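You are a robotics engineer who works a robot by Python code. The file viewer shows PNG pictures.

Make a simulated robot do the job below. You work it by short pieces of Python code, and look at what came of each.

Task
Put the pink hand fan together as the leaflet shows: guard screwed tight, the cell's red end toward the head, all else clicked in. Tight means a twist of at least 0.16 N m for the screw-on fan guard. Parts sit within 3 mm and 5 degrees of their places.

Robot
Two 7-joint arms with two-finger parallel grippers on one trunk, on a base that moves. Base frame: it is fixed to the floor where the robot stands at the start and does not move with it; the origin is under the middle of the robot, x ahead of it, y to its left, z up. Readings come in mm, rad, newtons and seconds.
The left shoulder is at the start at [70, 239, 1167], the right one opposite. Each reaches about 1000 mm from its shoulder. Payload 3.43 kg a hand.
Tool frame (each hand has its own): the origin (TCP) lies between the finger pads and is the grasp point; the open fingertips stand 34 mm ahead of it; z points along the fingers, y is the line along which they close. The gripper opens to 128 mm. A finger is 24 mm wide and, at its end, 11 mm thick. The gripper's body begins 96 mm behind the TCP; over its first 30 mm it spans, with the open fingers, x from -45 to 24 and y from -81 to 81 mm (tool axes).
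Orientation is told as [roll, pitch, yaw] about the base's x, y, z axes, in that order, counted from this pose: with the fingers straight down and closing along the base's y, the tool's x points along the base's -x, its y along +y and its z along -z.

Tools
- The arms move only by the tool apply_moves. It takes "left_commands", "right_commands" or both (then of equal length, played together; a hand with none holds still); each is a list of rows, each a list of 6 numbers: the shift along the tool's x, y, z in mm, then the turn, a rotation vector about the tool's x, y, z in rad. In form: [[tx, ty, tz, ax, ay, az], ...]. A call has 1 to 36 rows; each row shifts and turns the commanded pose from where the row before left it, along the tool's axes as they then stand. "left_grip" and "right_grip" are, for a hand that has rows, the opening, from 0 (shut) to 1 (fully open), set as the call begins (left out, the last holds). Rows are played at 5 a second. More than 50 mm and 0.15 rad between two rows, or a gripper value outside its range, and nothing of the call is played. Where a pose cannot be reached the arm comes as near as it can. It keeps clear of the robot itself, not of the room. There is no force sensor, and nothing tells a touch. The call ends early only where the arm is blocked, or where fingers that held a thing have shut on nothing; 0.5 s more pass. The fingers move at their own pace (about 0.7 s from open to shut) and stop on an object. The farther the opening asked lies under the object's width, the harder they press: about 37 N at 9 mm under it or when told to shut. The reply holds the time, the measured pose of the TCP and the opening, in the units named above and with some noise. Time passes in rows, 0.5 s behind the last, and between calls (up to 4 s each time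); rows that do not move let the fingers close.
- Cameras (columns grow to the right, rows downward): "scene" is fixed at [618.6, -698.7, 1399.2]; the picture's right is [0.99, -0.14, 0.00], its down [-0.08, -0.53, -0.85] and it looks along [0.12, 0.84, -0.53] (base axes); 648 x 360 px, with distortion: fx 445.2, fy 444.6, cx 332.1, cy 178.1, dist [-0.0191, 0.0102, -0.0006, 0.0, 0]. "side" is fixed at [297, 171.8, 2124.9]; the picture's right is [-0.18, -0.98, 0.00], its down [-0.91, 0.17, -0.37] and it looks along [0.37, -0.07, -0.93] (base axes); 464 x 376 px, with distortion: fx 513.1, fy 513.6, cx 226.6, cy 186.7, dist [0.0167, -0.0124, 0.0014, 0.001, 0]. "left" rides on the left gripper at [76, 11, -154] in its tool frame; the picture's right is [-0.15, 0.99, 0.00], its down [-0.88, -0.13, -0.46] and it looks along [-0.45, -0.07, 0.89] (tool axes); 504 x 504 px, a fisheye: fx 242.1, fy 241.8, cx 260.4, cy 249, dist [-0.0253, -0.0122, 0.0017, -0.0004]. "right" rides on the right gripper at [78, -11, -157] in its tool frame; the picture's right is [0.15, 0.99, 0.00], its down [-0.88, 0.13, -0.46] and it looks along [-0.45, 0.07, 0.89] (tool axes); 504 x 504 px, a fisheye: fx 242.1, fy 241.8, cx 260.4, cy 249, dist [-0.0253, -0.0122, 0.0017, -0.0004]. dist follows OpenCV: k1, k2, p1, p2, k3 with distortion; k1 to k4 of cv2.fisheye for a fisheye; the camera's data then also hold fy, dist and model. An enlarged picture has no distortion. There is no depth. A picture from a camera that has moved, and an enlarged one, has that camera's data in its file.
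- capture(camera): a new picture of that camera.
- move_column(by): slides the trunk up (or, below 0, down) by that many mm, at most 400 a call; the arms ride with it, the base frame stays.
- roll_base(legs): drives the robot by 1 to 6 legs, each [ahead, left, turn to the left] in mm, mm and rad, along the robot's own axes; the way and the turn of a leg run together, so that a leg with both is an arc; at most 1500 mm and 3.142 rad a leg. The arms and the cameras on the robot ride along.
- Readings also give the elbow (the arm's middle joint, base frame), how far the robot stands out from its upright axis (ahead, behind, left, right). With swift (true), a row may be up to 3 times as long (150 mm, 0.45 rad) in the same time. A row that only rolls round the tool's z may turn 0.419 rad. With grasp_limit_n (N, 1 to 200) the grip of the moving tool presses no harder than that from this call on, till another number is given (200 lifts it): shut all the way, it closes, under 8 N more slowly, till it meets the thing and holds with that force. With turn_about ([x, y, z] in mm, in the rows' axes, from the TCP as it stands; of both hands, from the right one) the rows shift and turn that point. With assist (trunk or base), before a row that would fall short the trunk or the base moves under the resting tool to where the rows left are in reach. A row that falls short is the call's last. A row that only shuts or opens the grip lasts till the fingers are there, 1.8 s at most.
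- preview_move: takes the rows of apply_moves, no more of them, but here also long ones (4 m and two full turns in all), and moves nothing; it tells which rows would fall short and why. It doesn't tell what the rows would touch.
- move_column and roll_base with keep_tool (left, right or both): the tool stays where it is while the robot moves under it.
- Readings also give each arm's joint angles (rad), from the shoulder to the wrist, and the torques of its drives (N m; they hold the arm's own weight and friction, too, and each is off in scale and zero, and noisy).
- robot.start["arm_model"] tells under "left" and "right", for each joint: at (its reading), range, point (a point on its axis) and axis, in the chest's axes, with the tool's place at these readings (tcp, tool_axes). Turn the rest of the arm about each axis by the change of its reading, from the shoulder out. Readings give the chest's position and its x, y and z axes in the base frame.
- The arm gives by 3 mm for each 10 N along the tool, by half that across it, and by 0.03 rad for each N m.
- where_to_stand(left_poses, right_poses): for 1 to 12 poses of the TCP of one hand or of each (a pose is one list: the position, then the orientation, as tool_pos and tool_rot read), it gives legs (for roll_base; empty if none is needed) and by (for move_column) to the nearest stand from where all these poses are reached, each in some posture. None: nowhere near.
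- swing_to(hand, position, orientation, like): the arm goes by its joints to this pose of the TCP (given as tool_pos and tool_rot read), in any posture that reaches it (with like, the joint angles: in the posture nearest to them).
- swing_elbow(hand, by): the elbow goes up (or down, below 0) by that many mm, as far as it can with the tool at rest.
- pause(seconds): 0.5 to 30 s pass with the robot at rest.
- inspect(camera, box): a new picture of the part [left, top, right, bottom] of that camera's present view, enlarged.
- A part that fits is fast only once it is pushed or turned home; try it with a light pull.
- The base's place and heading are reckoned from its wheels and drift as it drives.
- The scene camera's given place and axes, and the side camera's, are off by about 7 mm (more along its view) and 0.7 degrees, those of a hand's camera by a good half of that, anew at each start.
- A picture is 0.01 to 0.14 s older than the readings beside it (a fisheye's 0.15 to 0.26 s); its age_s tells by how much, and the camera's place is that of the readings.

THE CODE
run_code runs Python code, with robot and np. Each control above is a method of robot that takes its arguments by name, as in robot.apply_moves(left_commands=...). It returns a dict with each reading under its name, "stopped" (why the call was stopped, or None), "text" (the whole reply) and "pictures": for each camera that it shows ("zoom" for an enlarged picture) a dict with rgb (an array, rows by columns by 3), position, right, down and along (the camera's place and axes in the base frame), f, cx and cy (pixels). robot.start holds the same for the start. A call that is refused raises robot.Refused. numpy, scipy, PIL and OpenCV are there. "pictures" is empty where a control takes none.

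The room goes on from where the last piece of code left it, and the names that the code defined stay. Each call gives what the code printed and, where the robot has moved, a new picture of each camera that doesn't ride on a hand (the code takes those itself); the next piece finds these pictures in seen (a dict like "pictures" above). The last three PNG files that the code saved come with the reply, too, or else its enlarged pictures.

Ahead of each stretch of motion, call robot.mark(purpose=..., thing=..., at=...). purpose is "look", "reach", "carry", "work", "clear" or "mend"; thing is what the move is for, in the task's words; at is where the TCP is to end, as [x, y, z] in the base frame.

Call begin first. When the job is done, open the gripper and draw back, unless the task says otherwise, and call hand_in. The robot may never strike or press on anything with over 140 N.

Request:
begin()

```text
The code runs in /workdir/runs/start0.
t: 0.0
left_tool_pos: [599.2, 271.1, 1063.0]
left_tool_rot: [0.0, 0.002, 0.001]
left_grip_width: 128.0
left_joint angles: [1.522, 0.757, -1.119, 1.759, -1.529, 1.986, -2.138]
left_joint torques: [21.42, 1.8, 7.55, 0.5, 0.3, -0.24, -0.13]
left_elbow: [399.8, 512.1, 1163.8]
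right_tool_pos: [489.9, -179.2, 1129.7]
right_tool_rot: [0.0, 0.002, 0.001]
right_grip_width: 128.1
right_joint angles: [1.665, 0.648, -1.089, 2.032, -1.243, 2.009, -1.667]
right_joint torques: [24.79, 1.61, 9.39, 0.23, 0.31, 0.21, 0.41]
right_elbow: [424.9, -477.2, 1216.8]
trunk travel left (down, up): [-647.0, 293.0]
robot x, y, heading: [-1.4, -1.5, -0.0]
stands out: [656.0, 299.0, 597.0, 556.0]
chest position: [5.5, 0.5, 1166.1]
chest axes: [[1.0, 0.0, -0.0043], [0.0, 1.0, -0.0003], [0.0043, 0.0003, 1.0]]
at 0 s; pictures: scene, side
```

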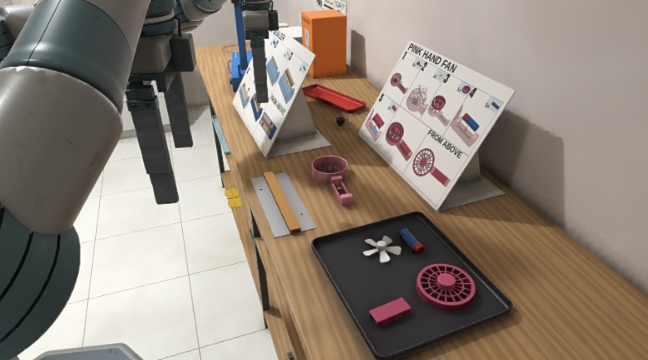

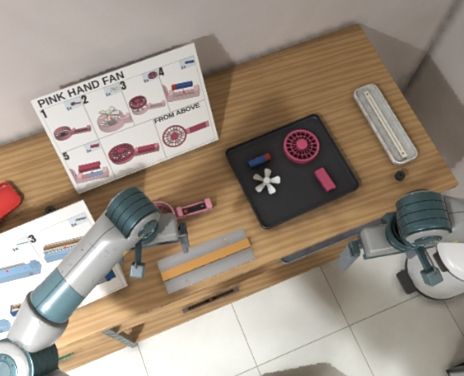

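```python
from PIL import Image
import cv2, json
def save(p, name):
    Image.fromarray(np.asarray(p['rgb']).astype(np.uint8)).save(name)
print(robot.start.keys())
print(robot.start['arm_model'])
r=robot.inspect(camera='side', box=[25,35,225,200]); save(r['pictures']['zoom'],'a.png'); print(r['pictures']['zoom']['rgb'].shape, r['text'])
r=robot.inspect(camera='scene', box=[350,30,530,220]); save(r['pictures']['zoom'],'b.png')
r=robot.inspect(camera='scene', box=[300,200,520,360]); save(r['pictures']['zoom'],'c.png')
print({k:v for k,v in r['pictures']['zoom'].items() if k!='rgb'})
```

```text
dict_keys(['stopped', 'text', 't', 'left_tool_pos', 'left_tool_rot', 'left_grip_width', 'left_joint angles', 'left_joint torques', 'left_elbow', 'right_tool_pos', 'right_tool_rot', 'right_grip_width', 'right_joint angles', 'right_joint torques', 'right_elbow', 'trunk travel left (down, up)', 'robot x, y, heading', 'stands out', 'chest position', 'chest axes', 'pictures', 'arm_model'])
{'left': {'at': [1.52228, 0.75677, -1.11911, 1.75894, -1.52856, 1.98688, -2.13873], 'range': [[-1.15192, 2.96706], [-0.40143, 2.56563], [-2.56563, 2.56563], [0.03491, 2.51327], [-2.86234, 2.86234], [-2.00713, 2.00713], [-3.00197, 3.00197]], 'point': [[65.0, 163.0, 0.7], [65.0, 239.1, 0.7], [158.4, 327.4, -3.4], [397.0, 511.9, 0.4], [476.8, 446.8, 45.7], [588.8, 270.3, 139.0], [589.2, 270.4, 84.0]], 'axis': [[0.0, -1.0, -0.0003], [0.0442, -0.0003, 0.999], [-0.7264, -0.6866, 0.0319], [0.2597, -0.3172, -0.9121], [-0.4893, 0.7711, -0.4074], [0.8428, 0.5382, 0.0065], [-0.0074, -0.0004, 1.0]], 'slides': [False, False, False, False, False, False, False], 'tcp': [590.6, 270.4, -97.0], 'tool_axes': [[-1.0, -0.0003, -0.0074], [-0.0003, 1.0, 0.0004], [0.0074, 0.0004, -1.0]]}, 'right': {'at': [1.66522, 0.64822, -1.08961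, 2.03121, -1.24302, 2.00922, -1.66696], 'range': [[-1.15192, 2.96706], [-0.40143, 2.56563], [-2.56563, 2.56563], [0.03491, 2.51327], [-2.86234, 2.86234], [-2.00713, 2.00713], [-3.00197, 3.00197]], 'point': [[65.0, -163.6, 0.6], [65.0, -239.8, 0.6], [167.0, -317.4, 10.6], [420.8, -475.4, 50.9], [460.0, -385.7, 106.4], [479.2, -179.4, 203.8], [479.6, -179.4, 148.8]], 'axis': [[0.0, -1.0, -0.0003], [0.0985, 0.0003, -0.9951], [0.7933, -0.6038, 0.0784], [-0.3654, -0.3692, 0.8545], [0.0838, 0.9012, 0.4252], [-0.9953, 0.096, -0.0075], [0.0075, 0.0001, -1.0]], 'slides': [False, False, False, False, False, False, False], 'tcp': [481.0, -179.4, -32.2], 'tool_axes': [[-1.0, 0.0, -0.0075], [0.0, 1.0, 0.0001], [0.0075, 0.0001, -1.0]]}}
(380, 464, 3) 2.31 times; it has an f, cx and cy of its own
{'position': array([ 618.6, -698.7, 1399.2]), 'right': array([ 0.9895, -0.1444,  0.    ]), 'down': array([-0.0766, -0.525 , -0.8477]), 'along': array([ 0.1224,  0.8388, -0.5305]), 'f': 990.9, 'cx': 149.4, 'cy': -48.9, 'age_s': 0.084}
at 0 s; pictures: a.png, b.png, c.png
```

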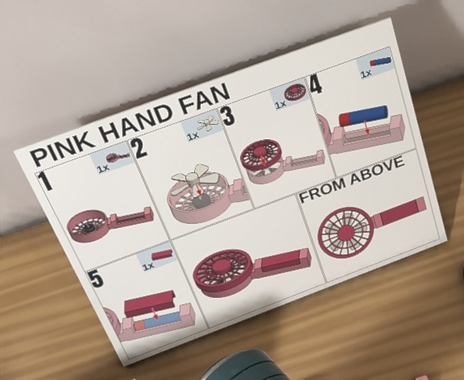

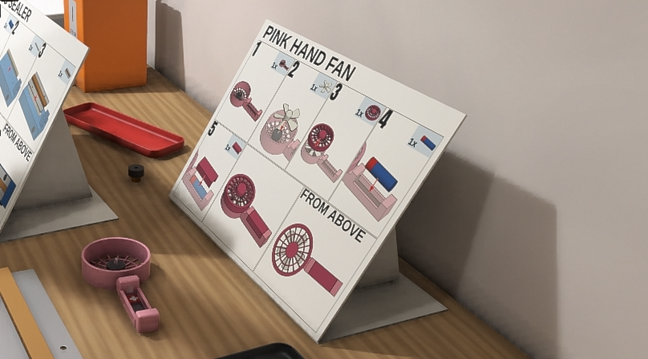

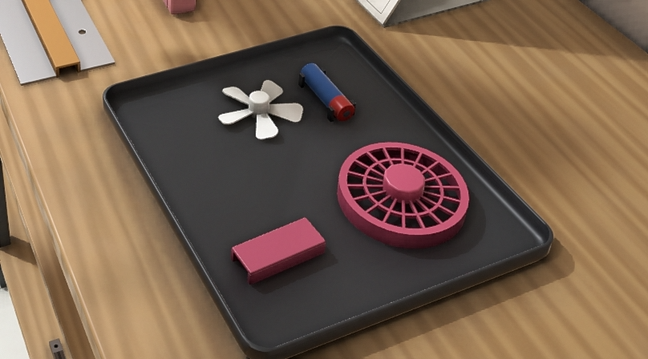

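```python
def zoom(cam, box, name=None, up=1):
    r=robot.inspect(camera=cam, box=list(box)); p=r['pictures']['zoom']
    if name:
        im=Image.fromarray(np.asarray(p['rgb']).astype(np.uint8))
        if up!=1: im=im.resize((int(im.width*up),int(im.height*up)),Image.BICUBIC)
        im.save(name)
    return p
zoom('side',[40,75,135,155],'a.png',2)
zoom('side',[115,50,210,130],'b.png',2)
zoom('side',[55,120,150,200],'c.png',2)
```

```text
at 0 s; pictures: a.png, b.png, c.png
```

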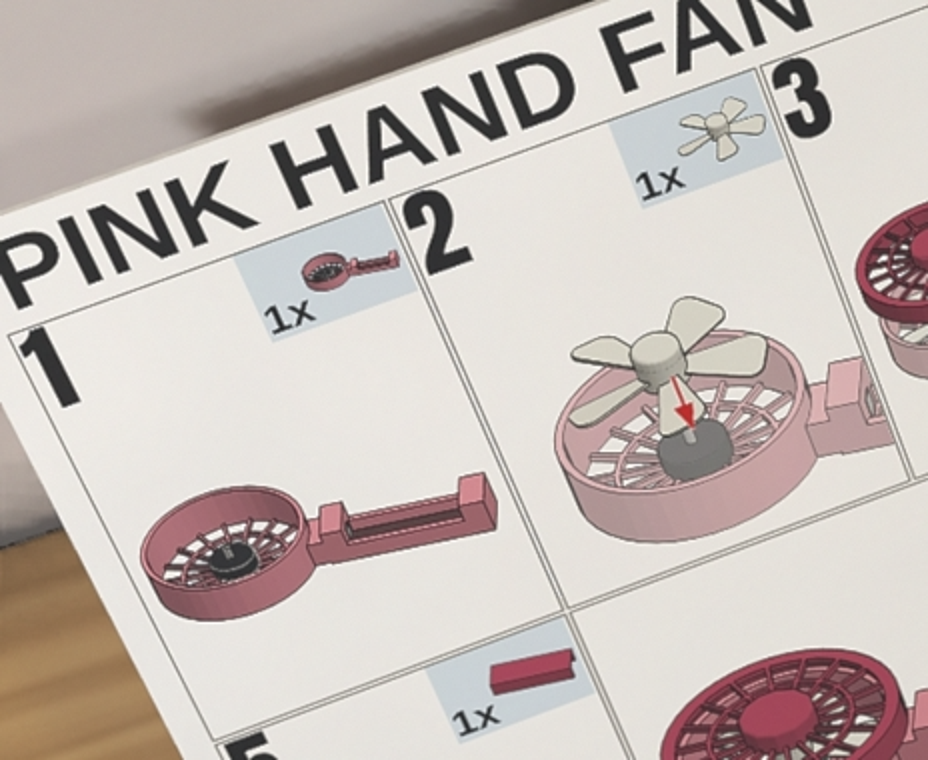

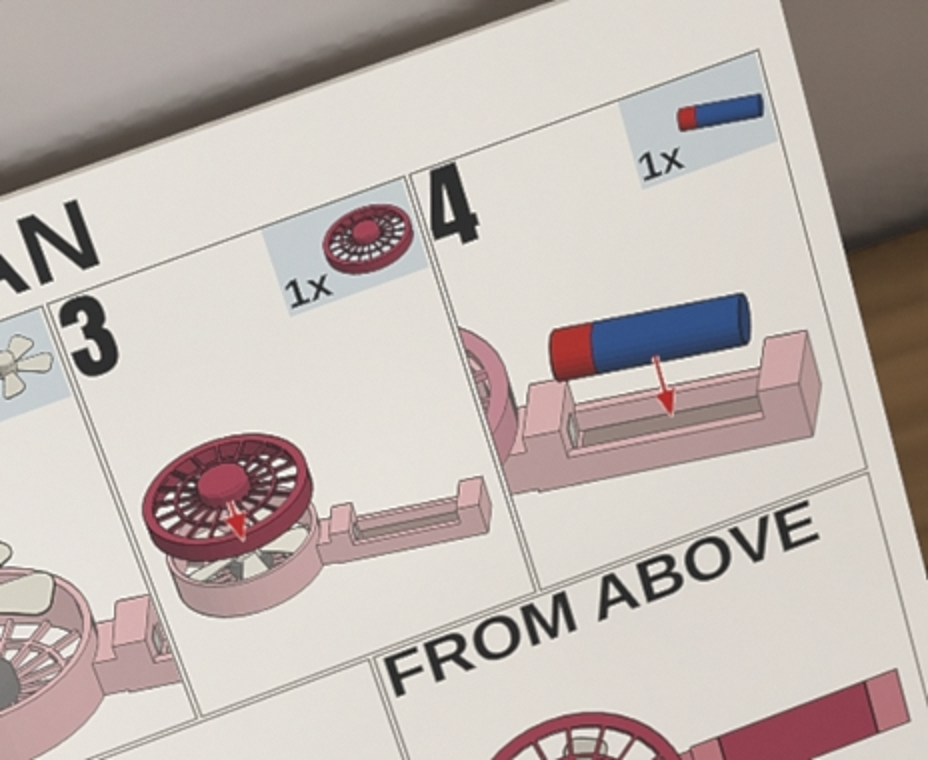

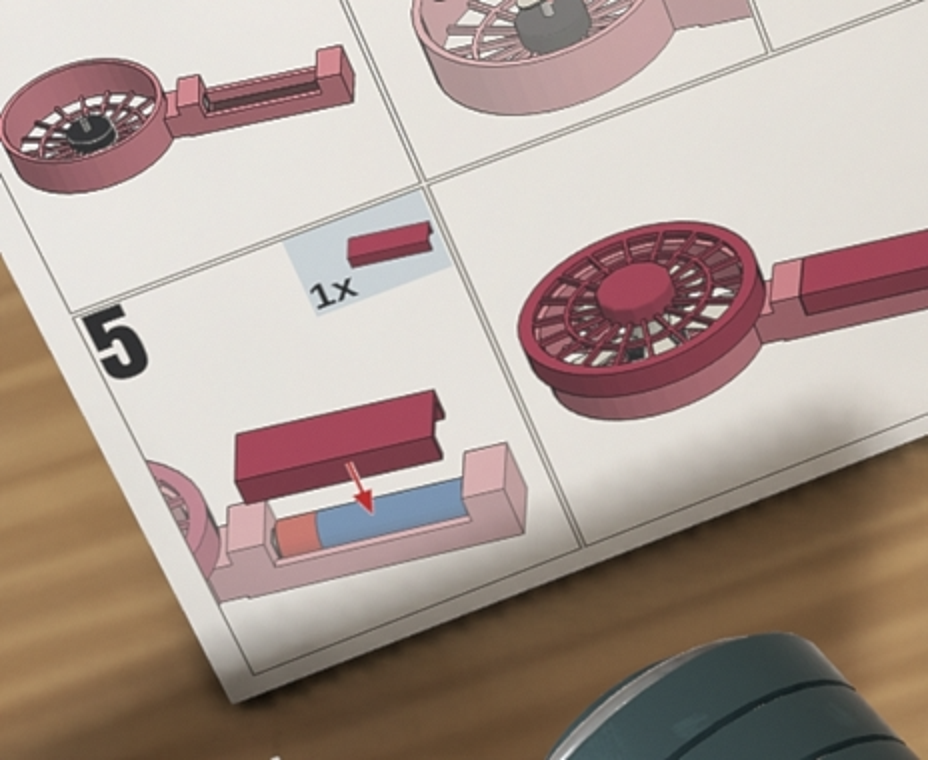

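```python
Z={}
Z['s_body']=zoom('scene',[282,150,390,210],'a.png',1.6)
Z['s_rot']=zoom('scene',[340,215,448,275],'b.png',1.6)
Z['s_guard']=zoom('scene',[360,255,490,330],'c.png',1.6)
```

```text
at 0 s; pictures: a.png, b.png, c.png
```

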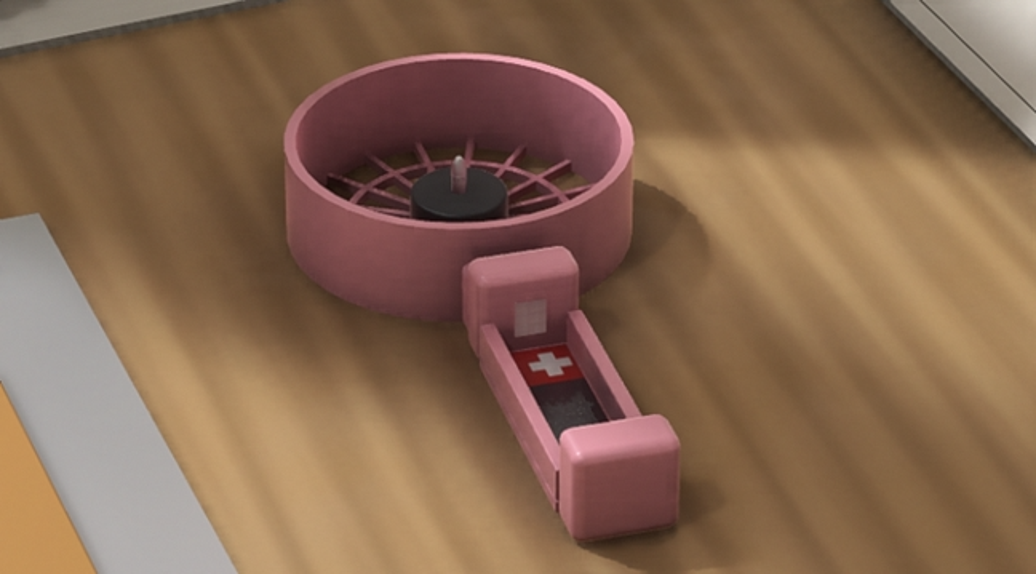

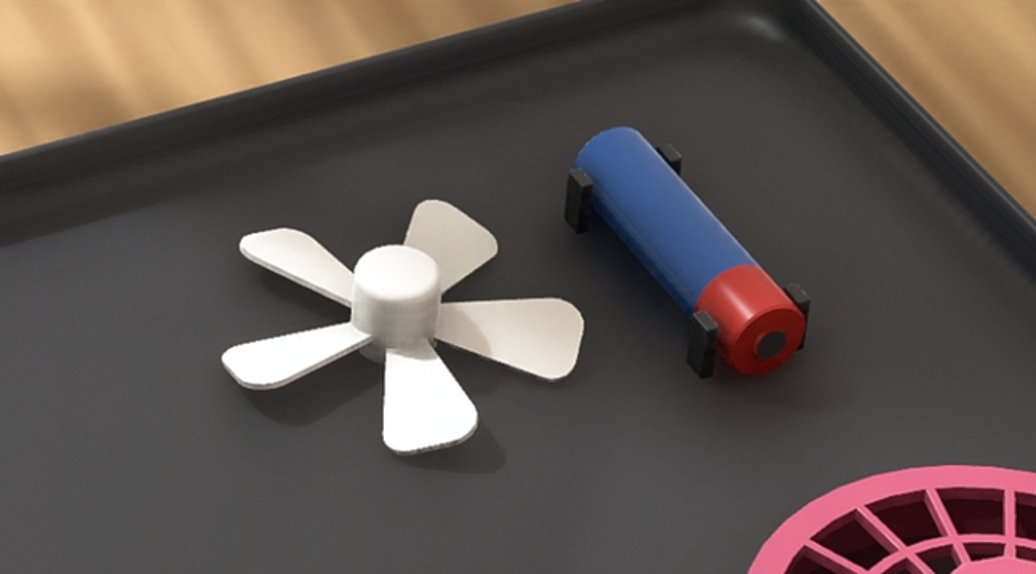

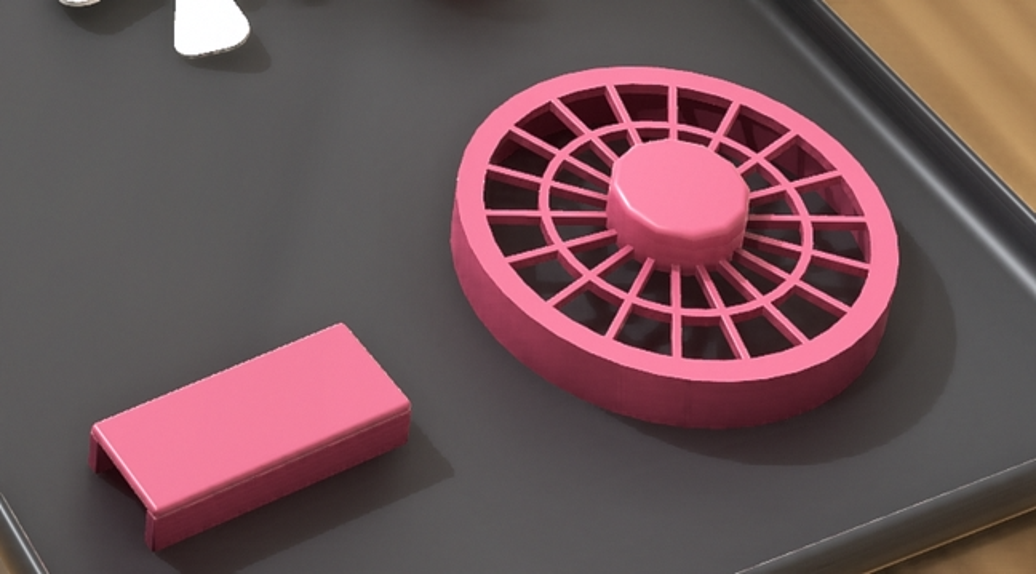

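```python
pl=robot.capture(camera='left')['pictures']['left']; save(pl,'a.png')
pr=robot.capture(camera='right')['pictures']['right']; save(pr,'b.png')
print({k:v for k,v in pl.items() if k!='rgb'})
print({k:v for k,v in pr.items() if k!='rgb'})
Z['d_all']=zoom('side',[130,100,370,300],'c.png',2)
```

```text
{'position': array([ 523. ,  281.8, 1219.4]), 'right': array([ 0.1479,  0.989 , -0.0018]), 'down': array([ 0.881 , -0.1309,  0.4547]), 'along': array([ 0.4495, -0.0688, -0.8906]), 'f': 242.1, 'cx': 260.4, 'cy': 249.0, 'fy': 241.8, 'dist': array([-0.0253, -0.0122,  0.0017, -0.0004]), 'model': 'fisheye', 'age_s': 0.222}
{'position': array([ 414.1, -190.9, 1286.2]), 'right': array([-1.472e-01,  9.891e-01,  7.000e-04]), 'down': array([0.881 , 0.1308, 0.4548]), 'along': array([ 0.4497,  0.0675, -0.8906]), 'f': 242.1, 'cx': 260.4, 'cy': 249.0, 'fy': 241.8, 'dist': array([-0.0253, -0.0122,  0.0017, -0.0004]), 'model': 'fisheye', 'age_s': 0.194}
at 0 s; pictures: a.png, b.png, c.png
```

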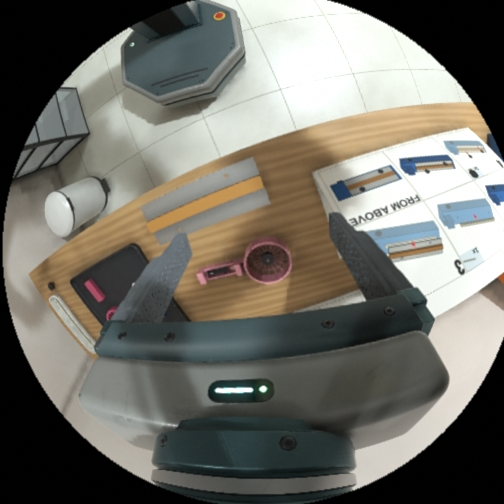

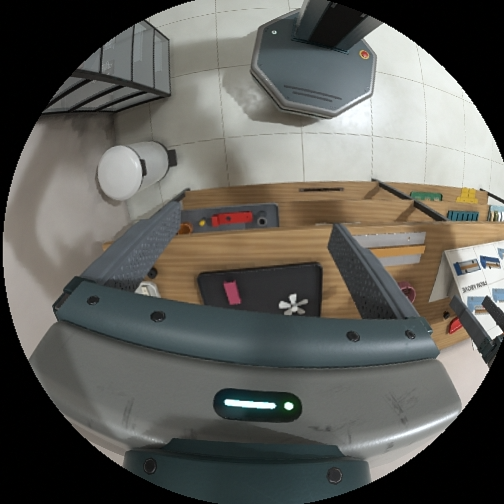

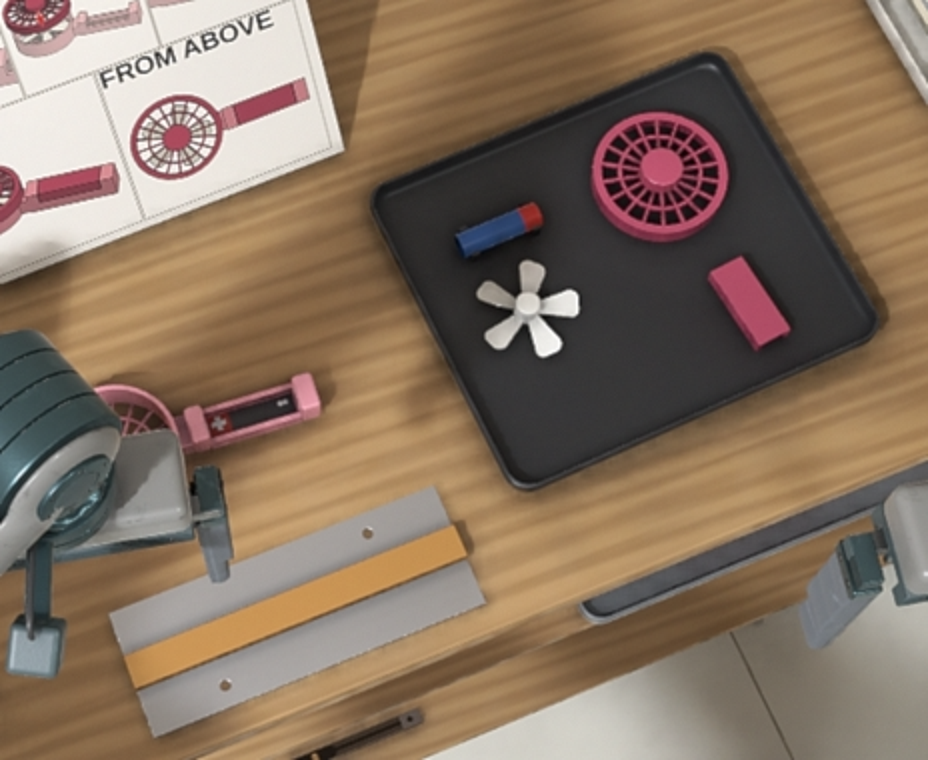

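```python
Z['d_body']=zoom('side',[145,175,225,240],'a.png',2)
Z['d_parts']=zoom('side',[235,120,345,209],'b.png',2)
Z['l_body']=zoom('left',[190,210,300,320],'c.png',2)
for k in Z: print(k,Z[k]['rgb'].shape,Z[k]['f'],Z[k]['cx'],Z[k]['cy'],Z[k]['along'])
```

```text
s_body (359, 648, 3) 2661.5 300.6 168.3 [ 0.1224  0.8388 -0.5305]
s_rot (359, 648, 3) 2650.4 -45.6 -220.1 [ 0.1224  0.8388 -0.5305]
s_guard (359, 648, 3) 2109.8 -118.0 -365.3 [ 0.1224  0.8388 -0.5305]
d_all (380, 464, 3) 977.1 187.6 165.0 [ 0.3682 -0.0666 -0.9274]
d_body (380, 464, 3) 2973.1 472.9 69.6 [ 0.3682 -0.0666 -0.9274]
d_parts (380, 464, 3) 2166.9 -35.5 283.7 [ 0.3682 -0.0666 -0.9274]
l_body (504, 504, 3) 1047.0 325.1 175.9 [ 0.4495 -0.0688 -0.8906]
at 0 s; pictures: a.png, b.png, c.png
```

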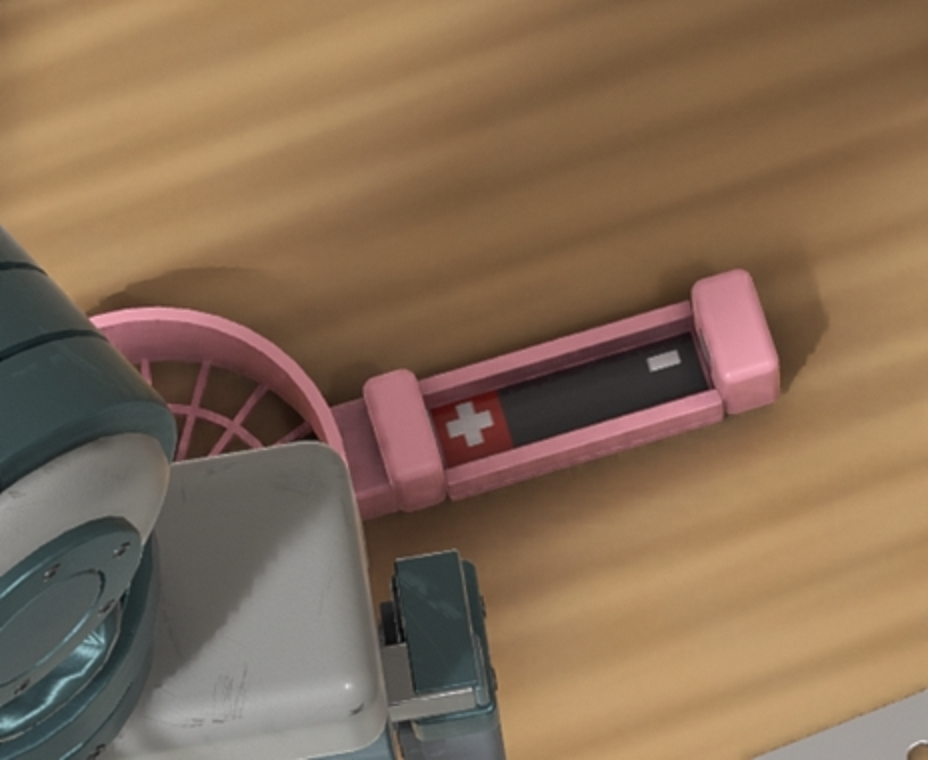

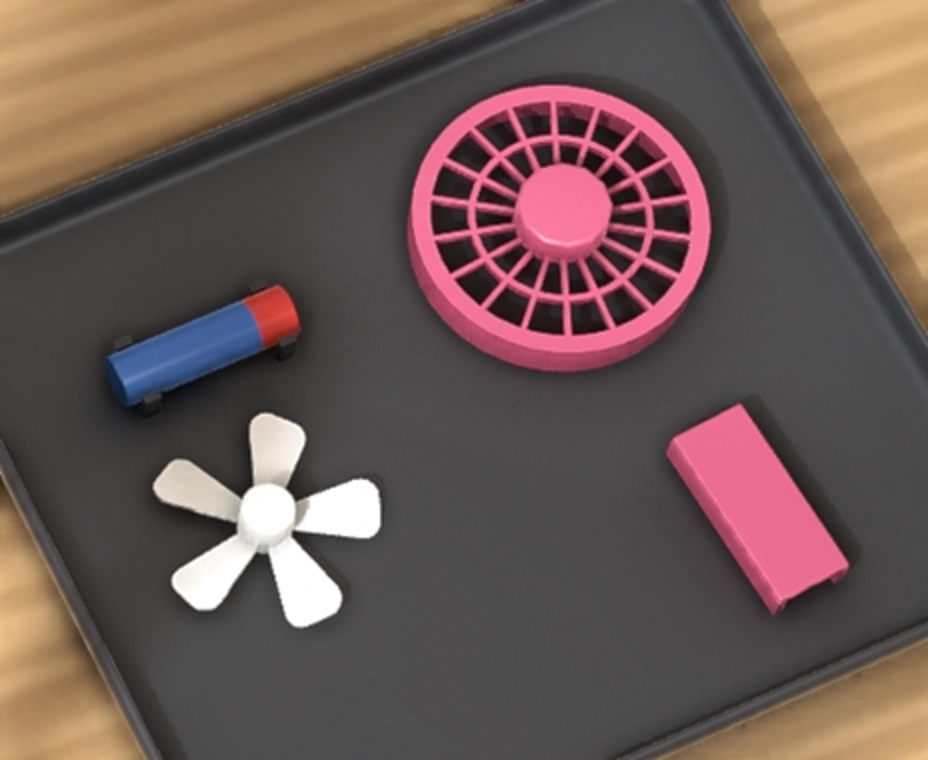

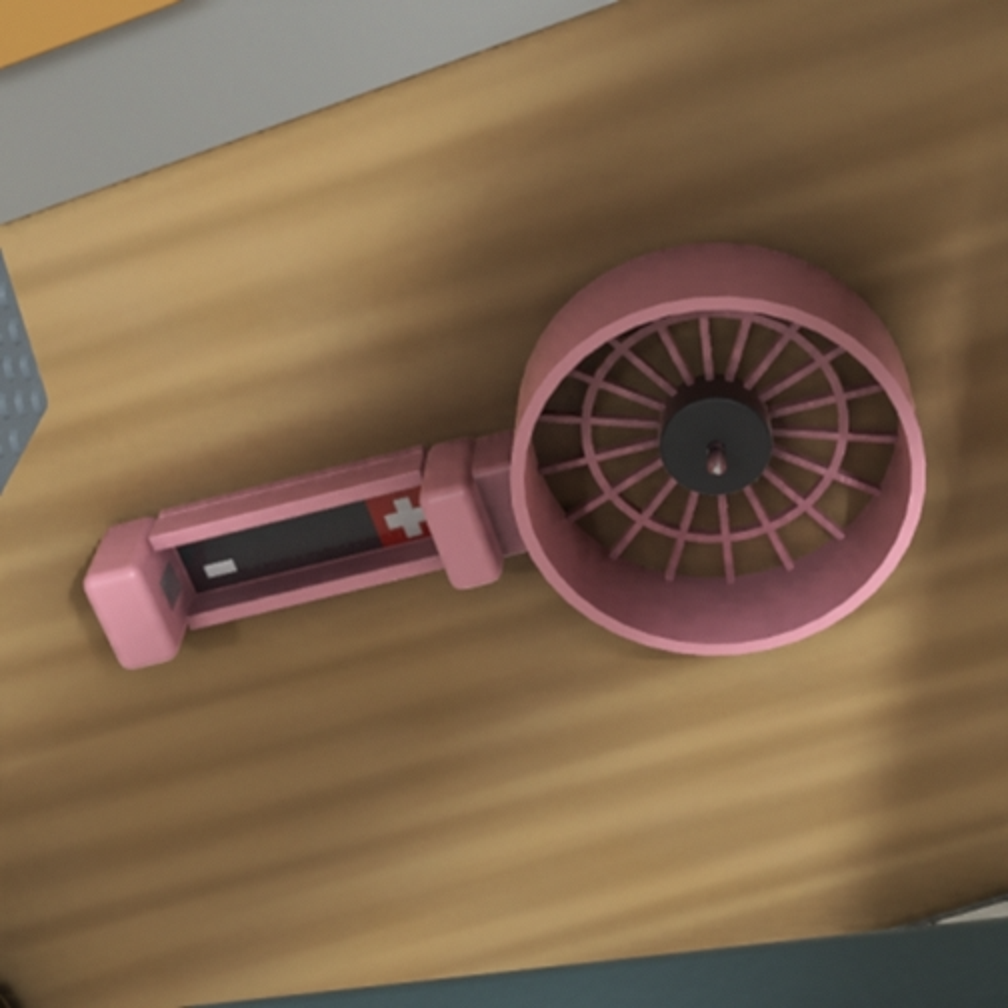

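```python
np.set_printoptions(precision=2,suppress=True,linewidth=160)
def ray(p,u,v,up=1):
    # u,v in an image upscaled by 'up'
    u=(u+0.5)/up-0.5; v=(v+0.5)/up-0.5
    d=p['along']+p['right']*(u-p['cx'])/p['f']+p['down']*(v-p['cy'])/p.get('fy',p['f'])
    return np.array(p['position'],float), d/np.linalg.norm(d)
def tri(*rays):
    A=np.zeros((3,3));b=np.zeros(3)
    for o,d in rays:
        M=np.eye(3)-np.outer(d,d);A+=M;b+=M@o
    x=np.linalg.solve(A,b)
    return x,[round(float(np.linalg.norm(np.cross(x-o,d))),1) for o,d in rays]
def onz(r,z):
    o,d=r; return o+d*(z-o[2])/d[2]
def proj(p,X,up=1):
    X=np.atleast_2d(X)-p['position']; z=X@p['along']
    u=X@p['right']/z*p['f']+p['cx']; v=X@p['down']/z*p.get('fy',p['f'])+p['cy']
    return np.stack([(u+0.5)*up-0.5,(v+0.5)*up-0.5],1)
print('plus', tri(ray(Z['s_body'],549,364,1.6),ray(Z['d_body'],469,423,2),ray(Z['l_body'],406,517,2)))
print('plus s,d', tri(ray(Z['s_body'],549,364,1.6),ray(Z['d_body'],469,423,2)))
print('plus s,l', tri(ray(Z['s_body'],549,364,1.6),ray(Z['l_body'],406,517,2)))
print('shaft', tri(ray(Z['s_body'],459,158,1.6),ray(Z['l_body'],717,467,2)))
print('endblock', tri(ray(Z['s_body'],618,435,1.6),ray(Z['d_body'],737,322,2),ray(Z['l_body'],129,618,2)))
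print('rotor', tri(ray(Z['s_rot'],397,270,1.6),ray(Z['d_parts'],268,508,2)))
print('guard', tri(ray(Z['s_guard'],680,186,1.6),ray(Z['d_parts'],565,205,2)))
for n,a,b in [('c1',(345,324),(740,405)),('c2',(411,405),(848,566)),('c3',(155,514),(778,604)),('c4',(93,431),(670,443))]:
    print(n,tri(ray(Z['s_guard'],*a,1.6),ray(Z['d_parts'],*b,2)))
print('post', tri(ray(Z['s_rot'],703,318,1.6),ray(Z['d_parts'],286,343,2)))
print('post', tri(ray(Z['s_rot'],579,176,1.6),ray(Z['d_parts'],152,400,2)))
```

```text
plus (array([766.81, 193.58, 806.79]), [1.7, 7.0, 6.0])
plus s,d (array([769.28, 199.98, 801.59]), [2.2, 2.2])
plus s,l (array([764.86, 188.19, 808.29]), [0.5, 0.5])
shaft (array([752.02, 261.67, 826.59]), [0.9, 0.9])
endblock (array([772.71, 129.73, 827.07]), [1.2, 5.8, 5.0])
rotor (array([816.15, -34.89, 816.86]), [1.2, 1.2])
guard (array([ 905.41, -154.94,  821.96]), [0.1, 0.1])
c1 (array([ 815.98, -191.86,  830.98]), [3.8, 3.8])
c2 (array([ 792.62, -217.88,  821.45]), [28.7, 28.7])
c3 (array([ 768.39, -200.04,  783.13]), [1.6, 1.6])
c4 (array([ 789.15, -175.76,  800.89]), [31.7, 31.7])
post (array([876.36, -53.91, 812.03]), [0.3, 0.3])
post (array([863.41,  -5.72, 812.71]), [0.5, 0.5])
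at 0 s; pictures: none, as the robot has not moved
```

```python
for n,a,b in [('c1',(345,324),(670,443)),('c2',(411,405),(740,405)),('c3',(155,514),(848,566)),('c4',(93,431),(778,604))]:
    print(n,tri(ray(Z['s_guard'],*a,1.6),ray(Z['d_parts'],*b,2)))
Z['s_full']=zoom('scene',[160,10,560,360],'a.png',2)
Z['d_full']=zoom('side',[0,0,464,376],'b.png',2)
r=robot.capture(camera='left'); print(r.keys(), r['text'])
Z['l_full']=zoom('left',[90,0,440,350],'c.png',2)
```

```text
c1 (array([ 820.11, -172.39,  807.55]), [0.1, 0.1])
c2 (array([ 828.44, -198.36,  808.4 ]), [0.7, 0.7])
c3 (array([ 765.41, -219.1 ,  807.93]), [1.5, 1.5])
c4 (array([ 757.14, -193.57,  806.59]), [1.3, 1.3])
dict_keys(['stopped', 'text', 'taken', 'pictures']) taken
at 0 s; pictures: a.png, b.png, c.png
```

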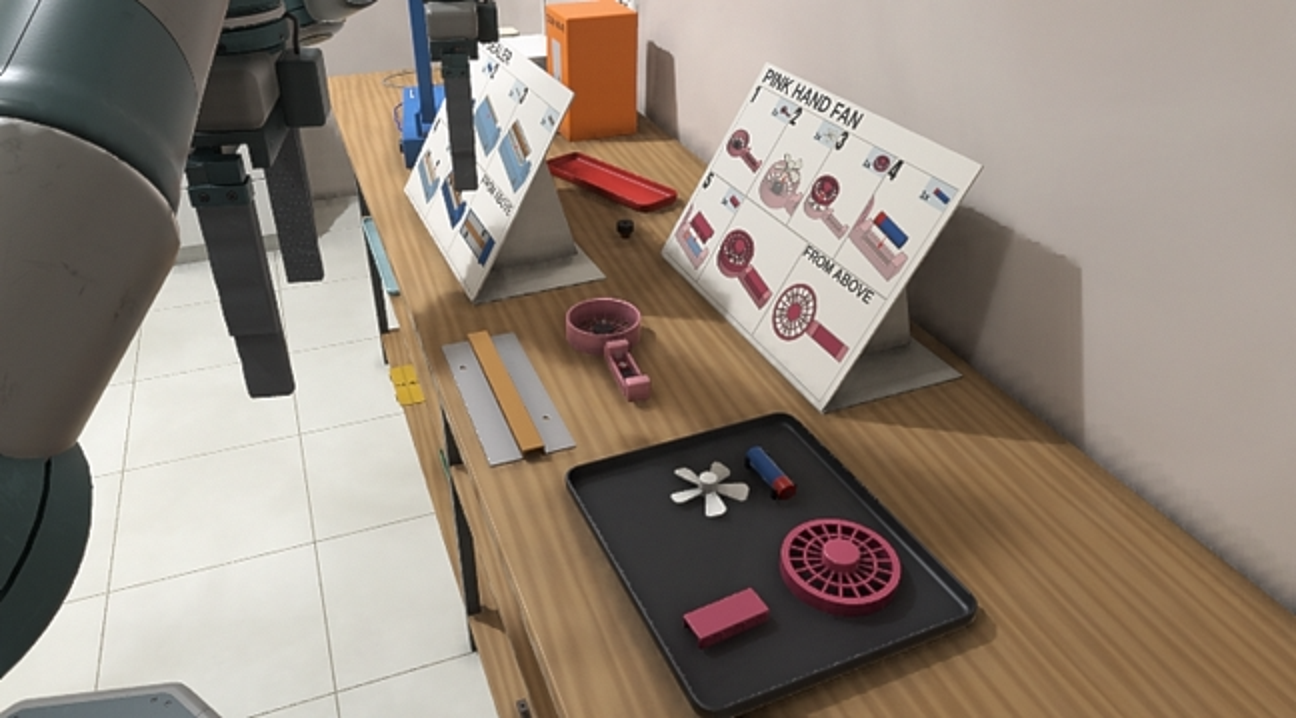

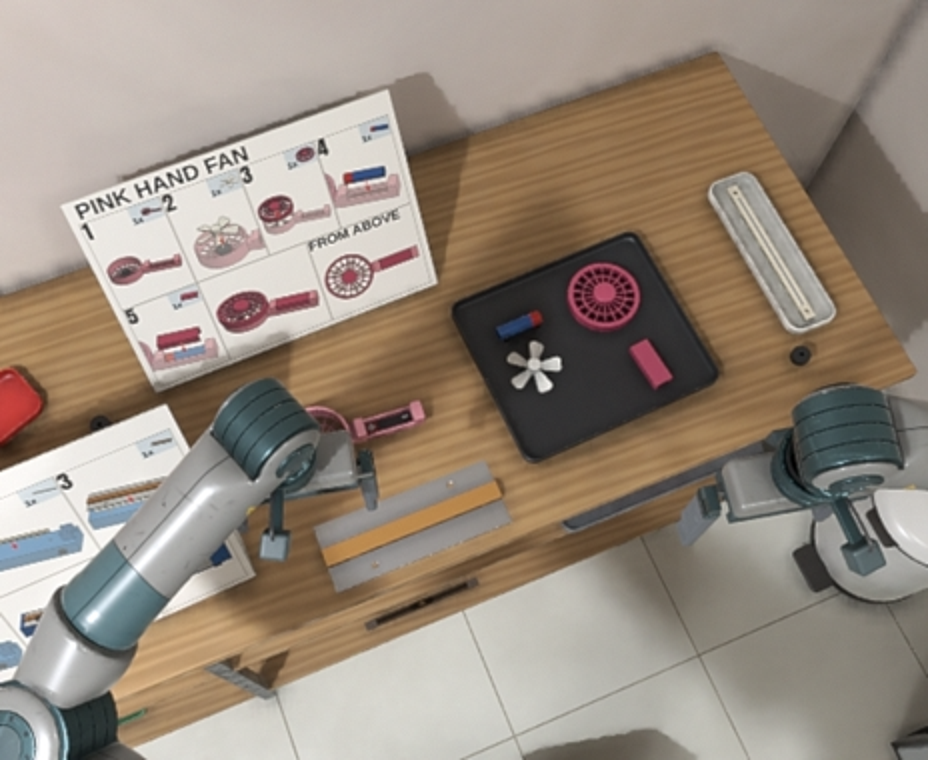

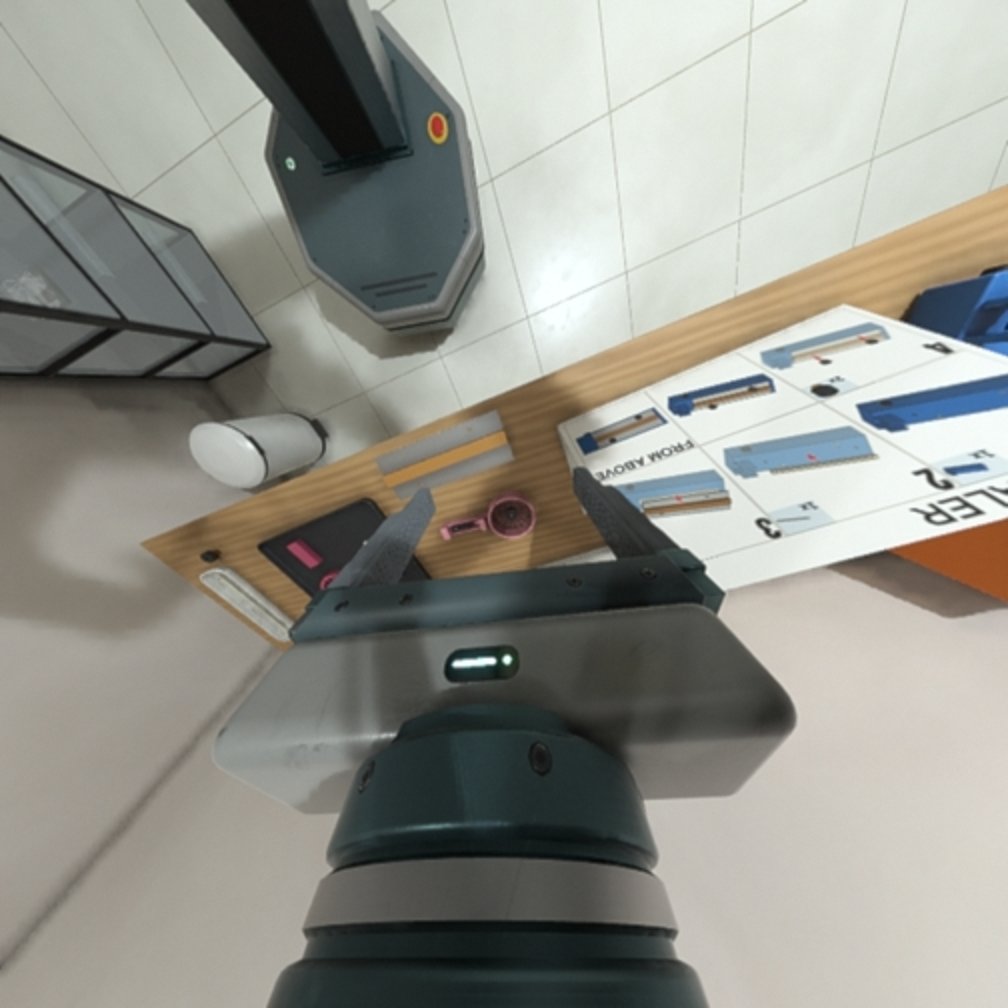

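```python
S,D=Z['s_full'],Z['d_full']
for n,a,b in [('fan TL',(767,63),(62,205)),('fan TR',(983,165),(388,90)),('fan BR',(822,409),(437,284)),('fan BL',(663,254),(158,390)),('seal TR',(574,94),(166,404)),('seal BR',(473,301),(255,576)),('plate1',(442,345),(336,591)),('plate2',(513,333),(314,528)),('plate3',(576,447),(486,461)),('plate4',(491,465),(511,521))]:
    print(n,tri(ray(S,*a,2),ray(D,*b,2)))
for uv in [(915,372),(560,520),(130,700),(718,52)]: print(onz(ray(D,*uv,2),793))
from scipy.spatial.transform import Rotation as Rot
from scipy.optimize import least_squares
R0=np.diag([-1.,1,-1])
def rpy2R(r): return Rot.from_euler('xyz',r).as_matrix()@R0
def R2rpy(R): return Rot.from_matrix(R@R0.T).as_euler('xyz')
AM=robot.start['arm_model']
def fk(h,q,cp,ca=np.eye(3)):
    m=AM[h]; R=np.eye(3); t=np.zeros(3); pts=[];axs=[]
    for i in range(7):
        p=np.array(m['point'][i]);a=np.array(m['axis'][i]);a=a/np.linalg.norm(a)
        pts.append(R@p+t);axs.append(R@a)
        Ri=Rot.from_rotvec(a*(q[i]-m['at'][i])).as_matrix()
        t=t+R@(p-Ri@p);R=R@Ri
    C=np.array(ca).T
    return C@(R@np.array(m['tcp'])+t)+cp, C@R@np.array(m['tool_axes']).T, np.array(pts)@C.T+cp, np.array(axs)@C.T
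st=robot.start
for h in ['left','right']:
    p,R,pts,axs=fk(h,st[h+'_joint angles'],np.array(st['chest position']),st['chest axes']); print(p,R2rpy(R)*1000,st[h+'_tool_pos'],st[h+'_tool_rot']);print(pts)
print(st['left_joint angles'],st['left_joint torques'])
```

```text
fan TL (array([1016.61,  514.86, 1068.16]), [1.3, 1.3])
fan TR (array([1116.  ,  107.74, 1067.54]), [1.7, 1.7])
fan BR (array([970.97,  75.24, 803.64]), [0.7, 0.7])
fan BL (array([874.43, 481.28, 804.6 ]), [2.4, 2.4])
seal TR (array([ 740.24,  411.97, 1068.09]), [2.7, 2.7])
seal BR (array([594.87, 376.77, 805.73]), [2.5, 2.5])
plate1 (array([556.23, 276.99, 802.28]), [4.4, 4.4])
plate2 (array([644.12, 294.68, 801.02]), [3.3, 3.3])
plate3 (array([696.05,  55.65, 798.35]), [2.1, 2.1])
plate4 (array([607.43,  38.56, 799.12]), [3.7, 3.7])
[ 720.72 -559.79  793.  ]
[602.41 -25.44 793.  ]
[474.55 548.09 793.  ]
[1305.12 -439.39  793.  ]
[ 595.84  270.85 1066.37] [-0.48 -3.73  1.39] [599.2, 271.1, 1063.0] [0.0, 0.002, 0.001]
[[  70.5   163.5  1166.47]
 [  70.5   239.6  1166.45]
 [ 163.86  327.92 1161.9 ]
 [ 402.44  512.48 1164.55]
 [ 482.45  447.41 1209.52]
 [ 594.9   270.96 1302.38]
 [ 595.1   271.01 1247.38]]
[ 486.18 -178.71 1131.91] [ 0.2  -3.64  0.99] [489.9, -179.2, 1129.7] [0.0, 0.002, 0.001]
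[[  70.5  -163.1  1166.47]
 [  70.5  -239.3  1166.49]
 [ 172.56 -316.87 1176.06]
 [ 426.57 -474.81 1215.28]
 [ 465.9  -385.07 1270.61]
 [ 485.29 -178.74 1367.92]
 [ 485.47 -178.73 1312.91]]
[1.522, 0.757, -1.119, 1.759, -1.529, 1.986, -2.138] [21.42, 1.8, 7.55, 0.5, 0.3, -0.24, -0.13]
at 0 s; pictures: none, as the robot has not moved
```

```python
np.set_printoptions(precision=4,suppress=True,linewidth=160)
for i in range(5):
    p=robot.capture(camera='left')['pictures']['left']; print(p['position'],p['right'],p['along'])
np.set_printoptions(precision=2,suppress=True,linewidth=160)
Z['lf1']=zoom('left',[130,220,214,304],'a.png',2)
Z['lf2']=zoom('left',[310,200,394,284],'b.png',2)
Z['s_fing']=zoom('scene',[120,70,240,215],'c.png',2)
print(robot.where_to_stand(left_poses=[[905,-155,850,0,0,0],[905,-155,930,0,0,0],[816,-35,845,0,0,0],[752,262,860,0,0,0]],right_poses=[[875,-25,840,0,0,1.57],[767,165,850,0,0,0],[790,-205,835,0,0,0]])['text'])
```

```text
[ 523.   281.8 1219.4] [ 0.1479  0.989  -0.0018] [ 0.4495 -0.0688 -0.8906]
[ 523.   281.8 1219.4] [ 0.1479  0.989  -0.0018] [ 0.4495 -0.0688 -0.8906]
[ 523.   281.8 1219.4] [ 0.1479  0.989  -0.0018] [ 0.4495 -0.0688 -0.8906]
[ 523.   281.8 1219.4] [ 0.1479  0.989  -0.0018] [ 0.4495 -0.0688 -0.8906]
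[ 523.   281.8 1219.4] [ 0.1479  0.989  -0.0018] [ 0.4495 -0.0688 -0.8906]
legs: [[300.0, -75.0, 0.0]]
by: 0.0
at 0 s; pictures: scene, side, a.png, b.png, c.png
```

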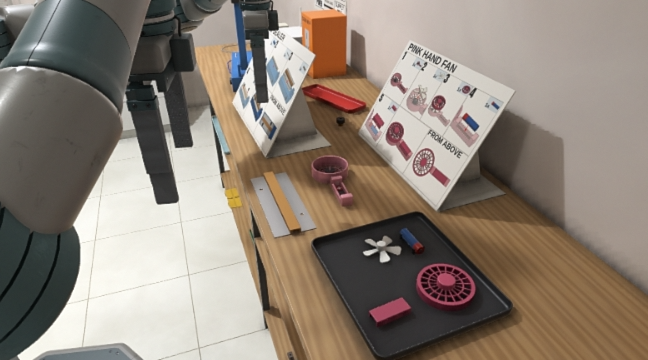

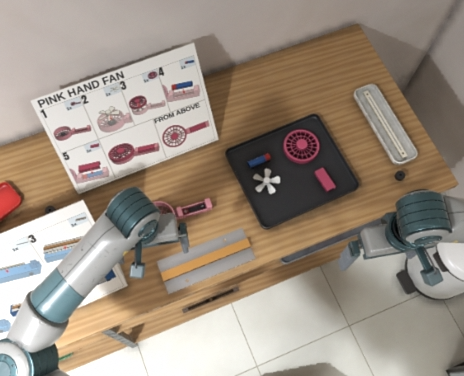

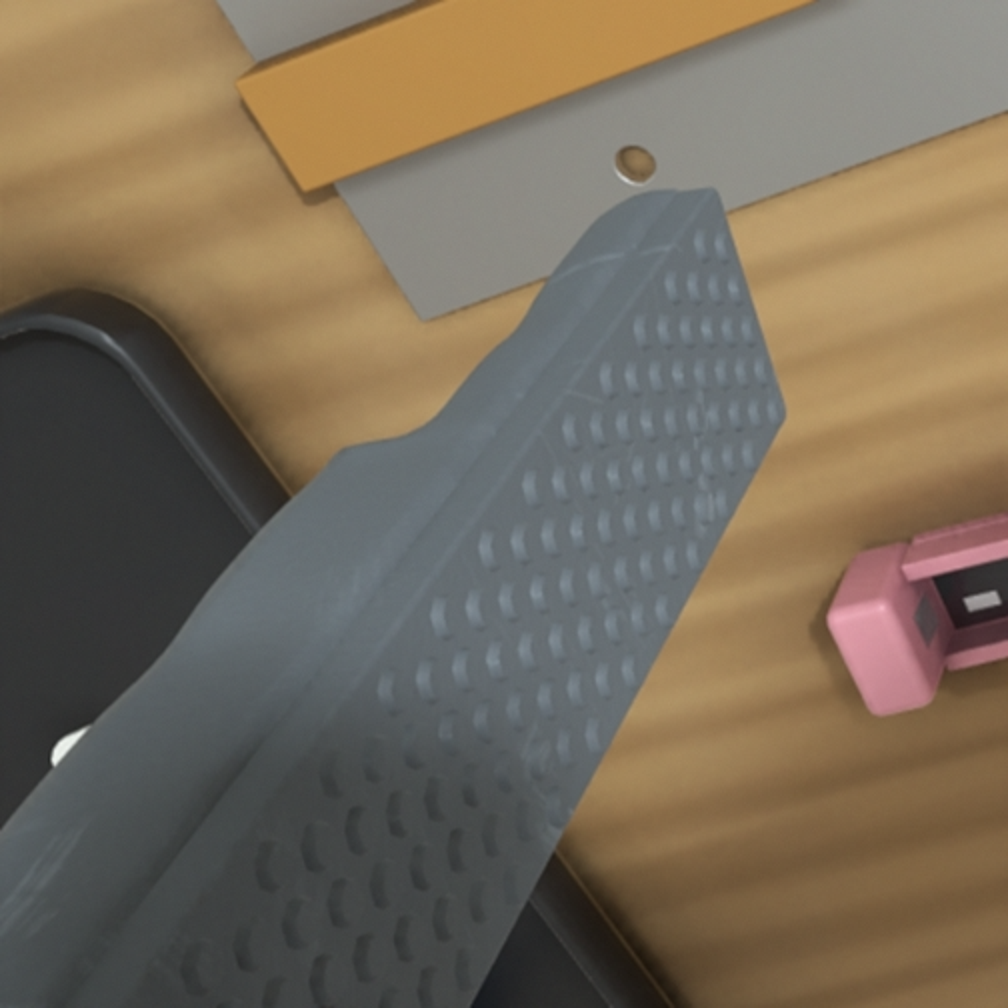

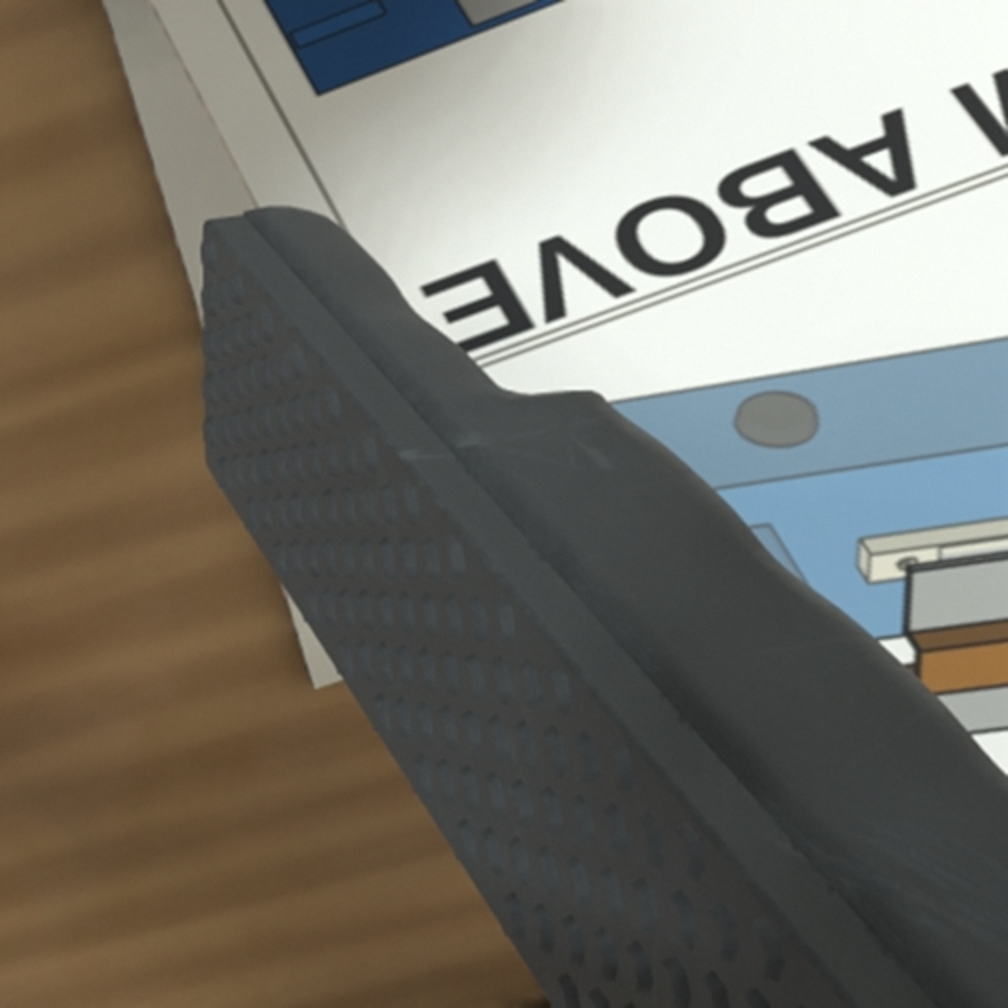

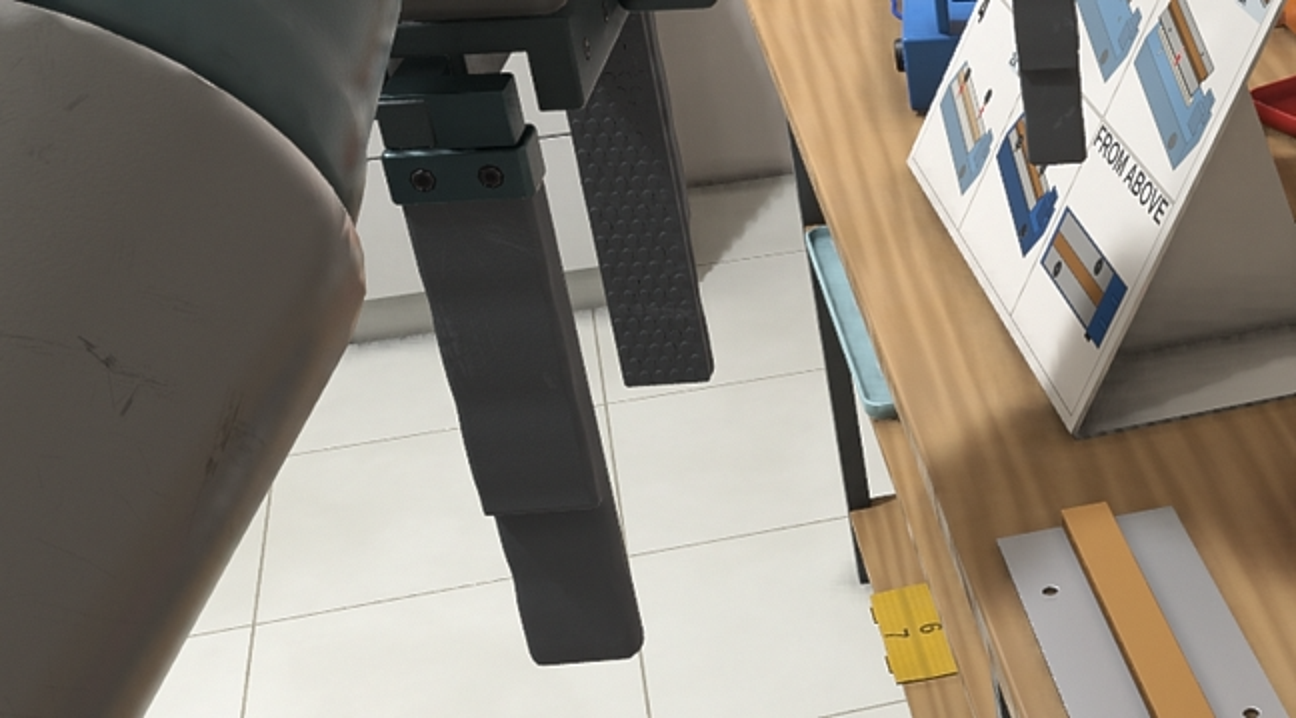

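```python
Z['r_base']=zoom('right',[235,0,435,200],'a.png',2)
for h in ['left']:
    q=np.array(AM[h]['at'])
    for q4 in [0.035,0.2,0.4,0.6,0.8,1.0,1.2]:
        q[3]=q4; p,R,pts,_=fk(h,q,np.zeros(3)); print(q4,np.linalg.norm(pts[5]-pts[1]))
def rel_row(p0,Ra,p1,Rb):
    return list(Ra.T@(np.array(p1)-p0))+list(Rot.from_matrix(Ra.T@Rb).as_rotvec())
def prev(h,p0,Ra,poses):
    rows=[];p=np.array(p0,float);R=Ra
    for p1,R1 in poses:
        rows.append([float(x) for x in rel_row(p,R,p1,R1)]);p=np.array(p1,float);R=R1
    return robot.preview_move(**{h+'_commands':rows})
def Y(deg): return rpy2R([0,0,np.radians(deg)])
off=np.array([250,-80,0])
r=prev('left',st['left_tool_pos'],Y(0),[(np.array(p)-off,Y(y)) for p,y in [([816,-35,930],20),([816,-35,845],20),([816,-35,900],20),([752,262,900],20),([752,262,860],20),([752,262,930],20),([830,50,930],100),([905,-155,900],180),([905,-155,845],180),([905,-155,900],180),([752,262,900],270),([752,262,860],150),([752,262,860],30),([752,262,860],-30)]]);print(r['text'])
r=prev('right',st['right_tool_pos'],Y(0),[(np.array(p)-off,Y(y)) for p,y in [([875,-25,900],-75),([875,-25,840],-75),([820,70,900],-170),([767,165,900],-261),([767,165,845],-261),([767,165,900],-261),([790,-205,900],-162),([790,-205,835],-162),([767,165,900],-81),([767,165,845],-81)]]);print(r['text'])
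```

```text
0.035 766.0968139764578
0.2 767.8136357000235
0.4 762.9936026973396
0.6 750.6613730930883
0.8 730.9457853378849
1.0 704.0536276198019
1.2 670.2688088753772
every row is in reach
right hand would fall short: row 4, 5, 6, 7 (row 4: the arm would meet the other arm; short by 109.0 mm and 1.606 rad; another posture of the arm reaches the last pose; with assist the robot looks for a place from which the rows are in reach)
at 0 s; pictures: scene, side, a.png
```

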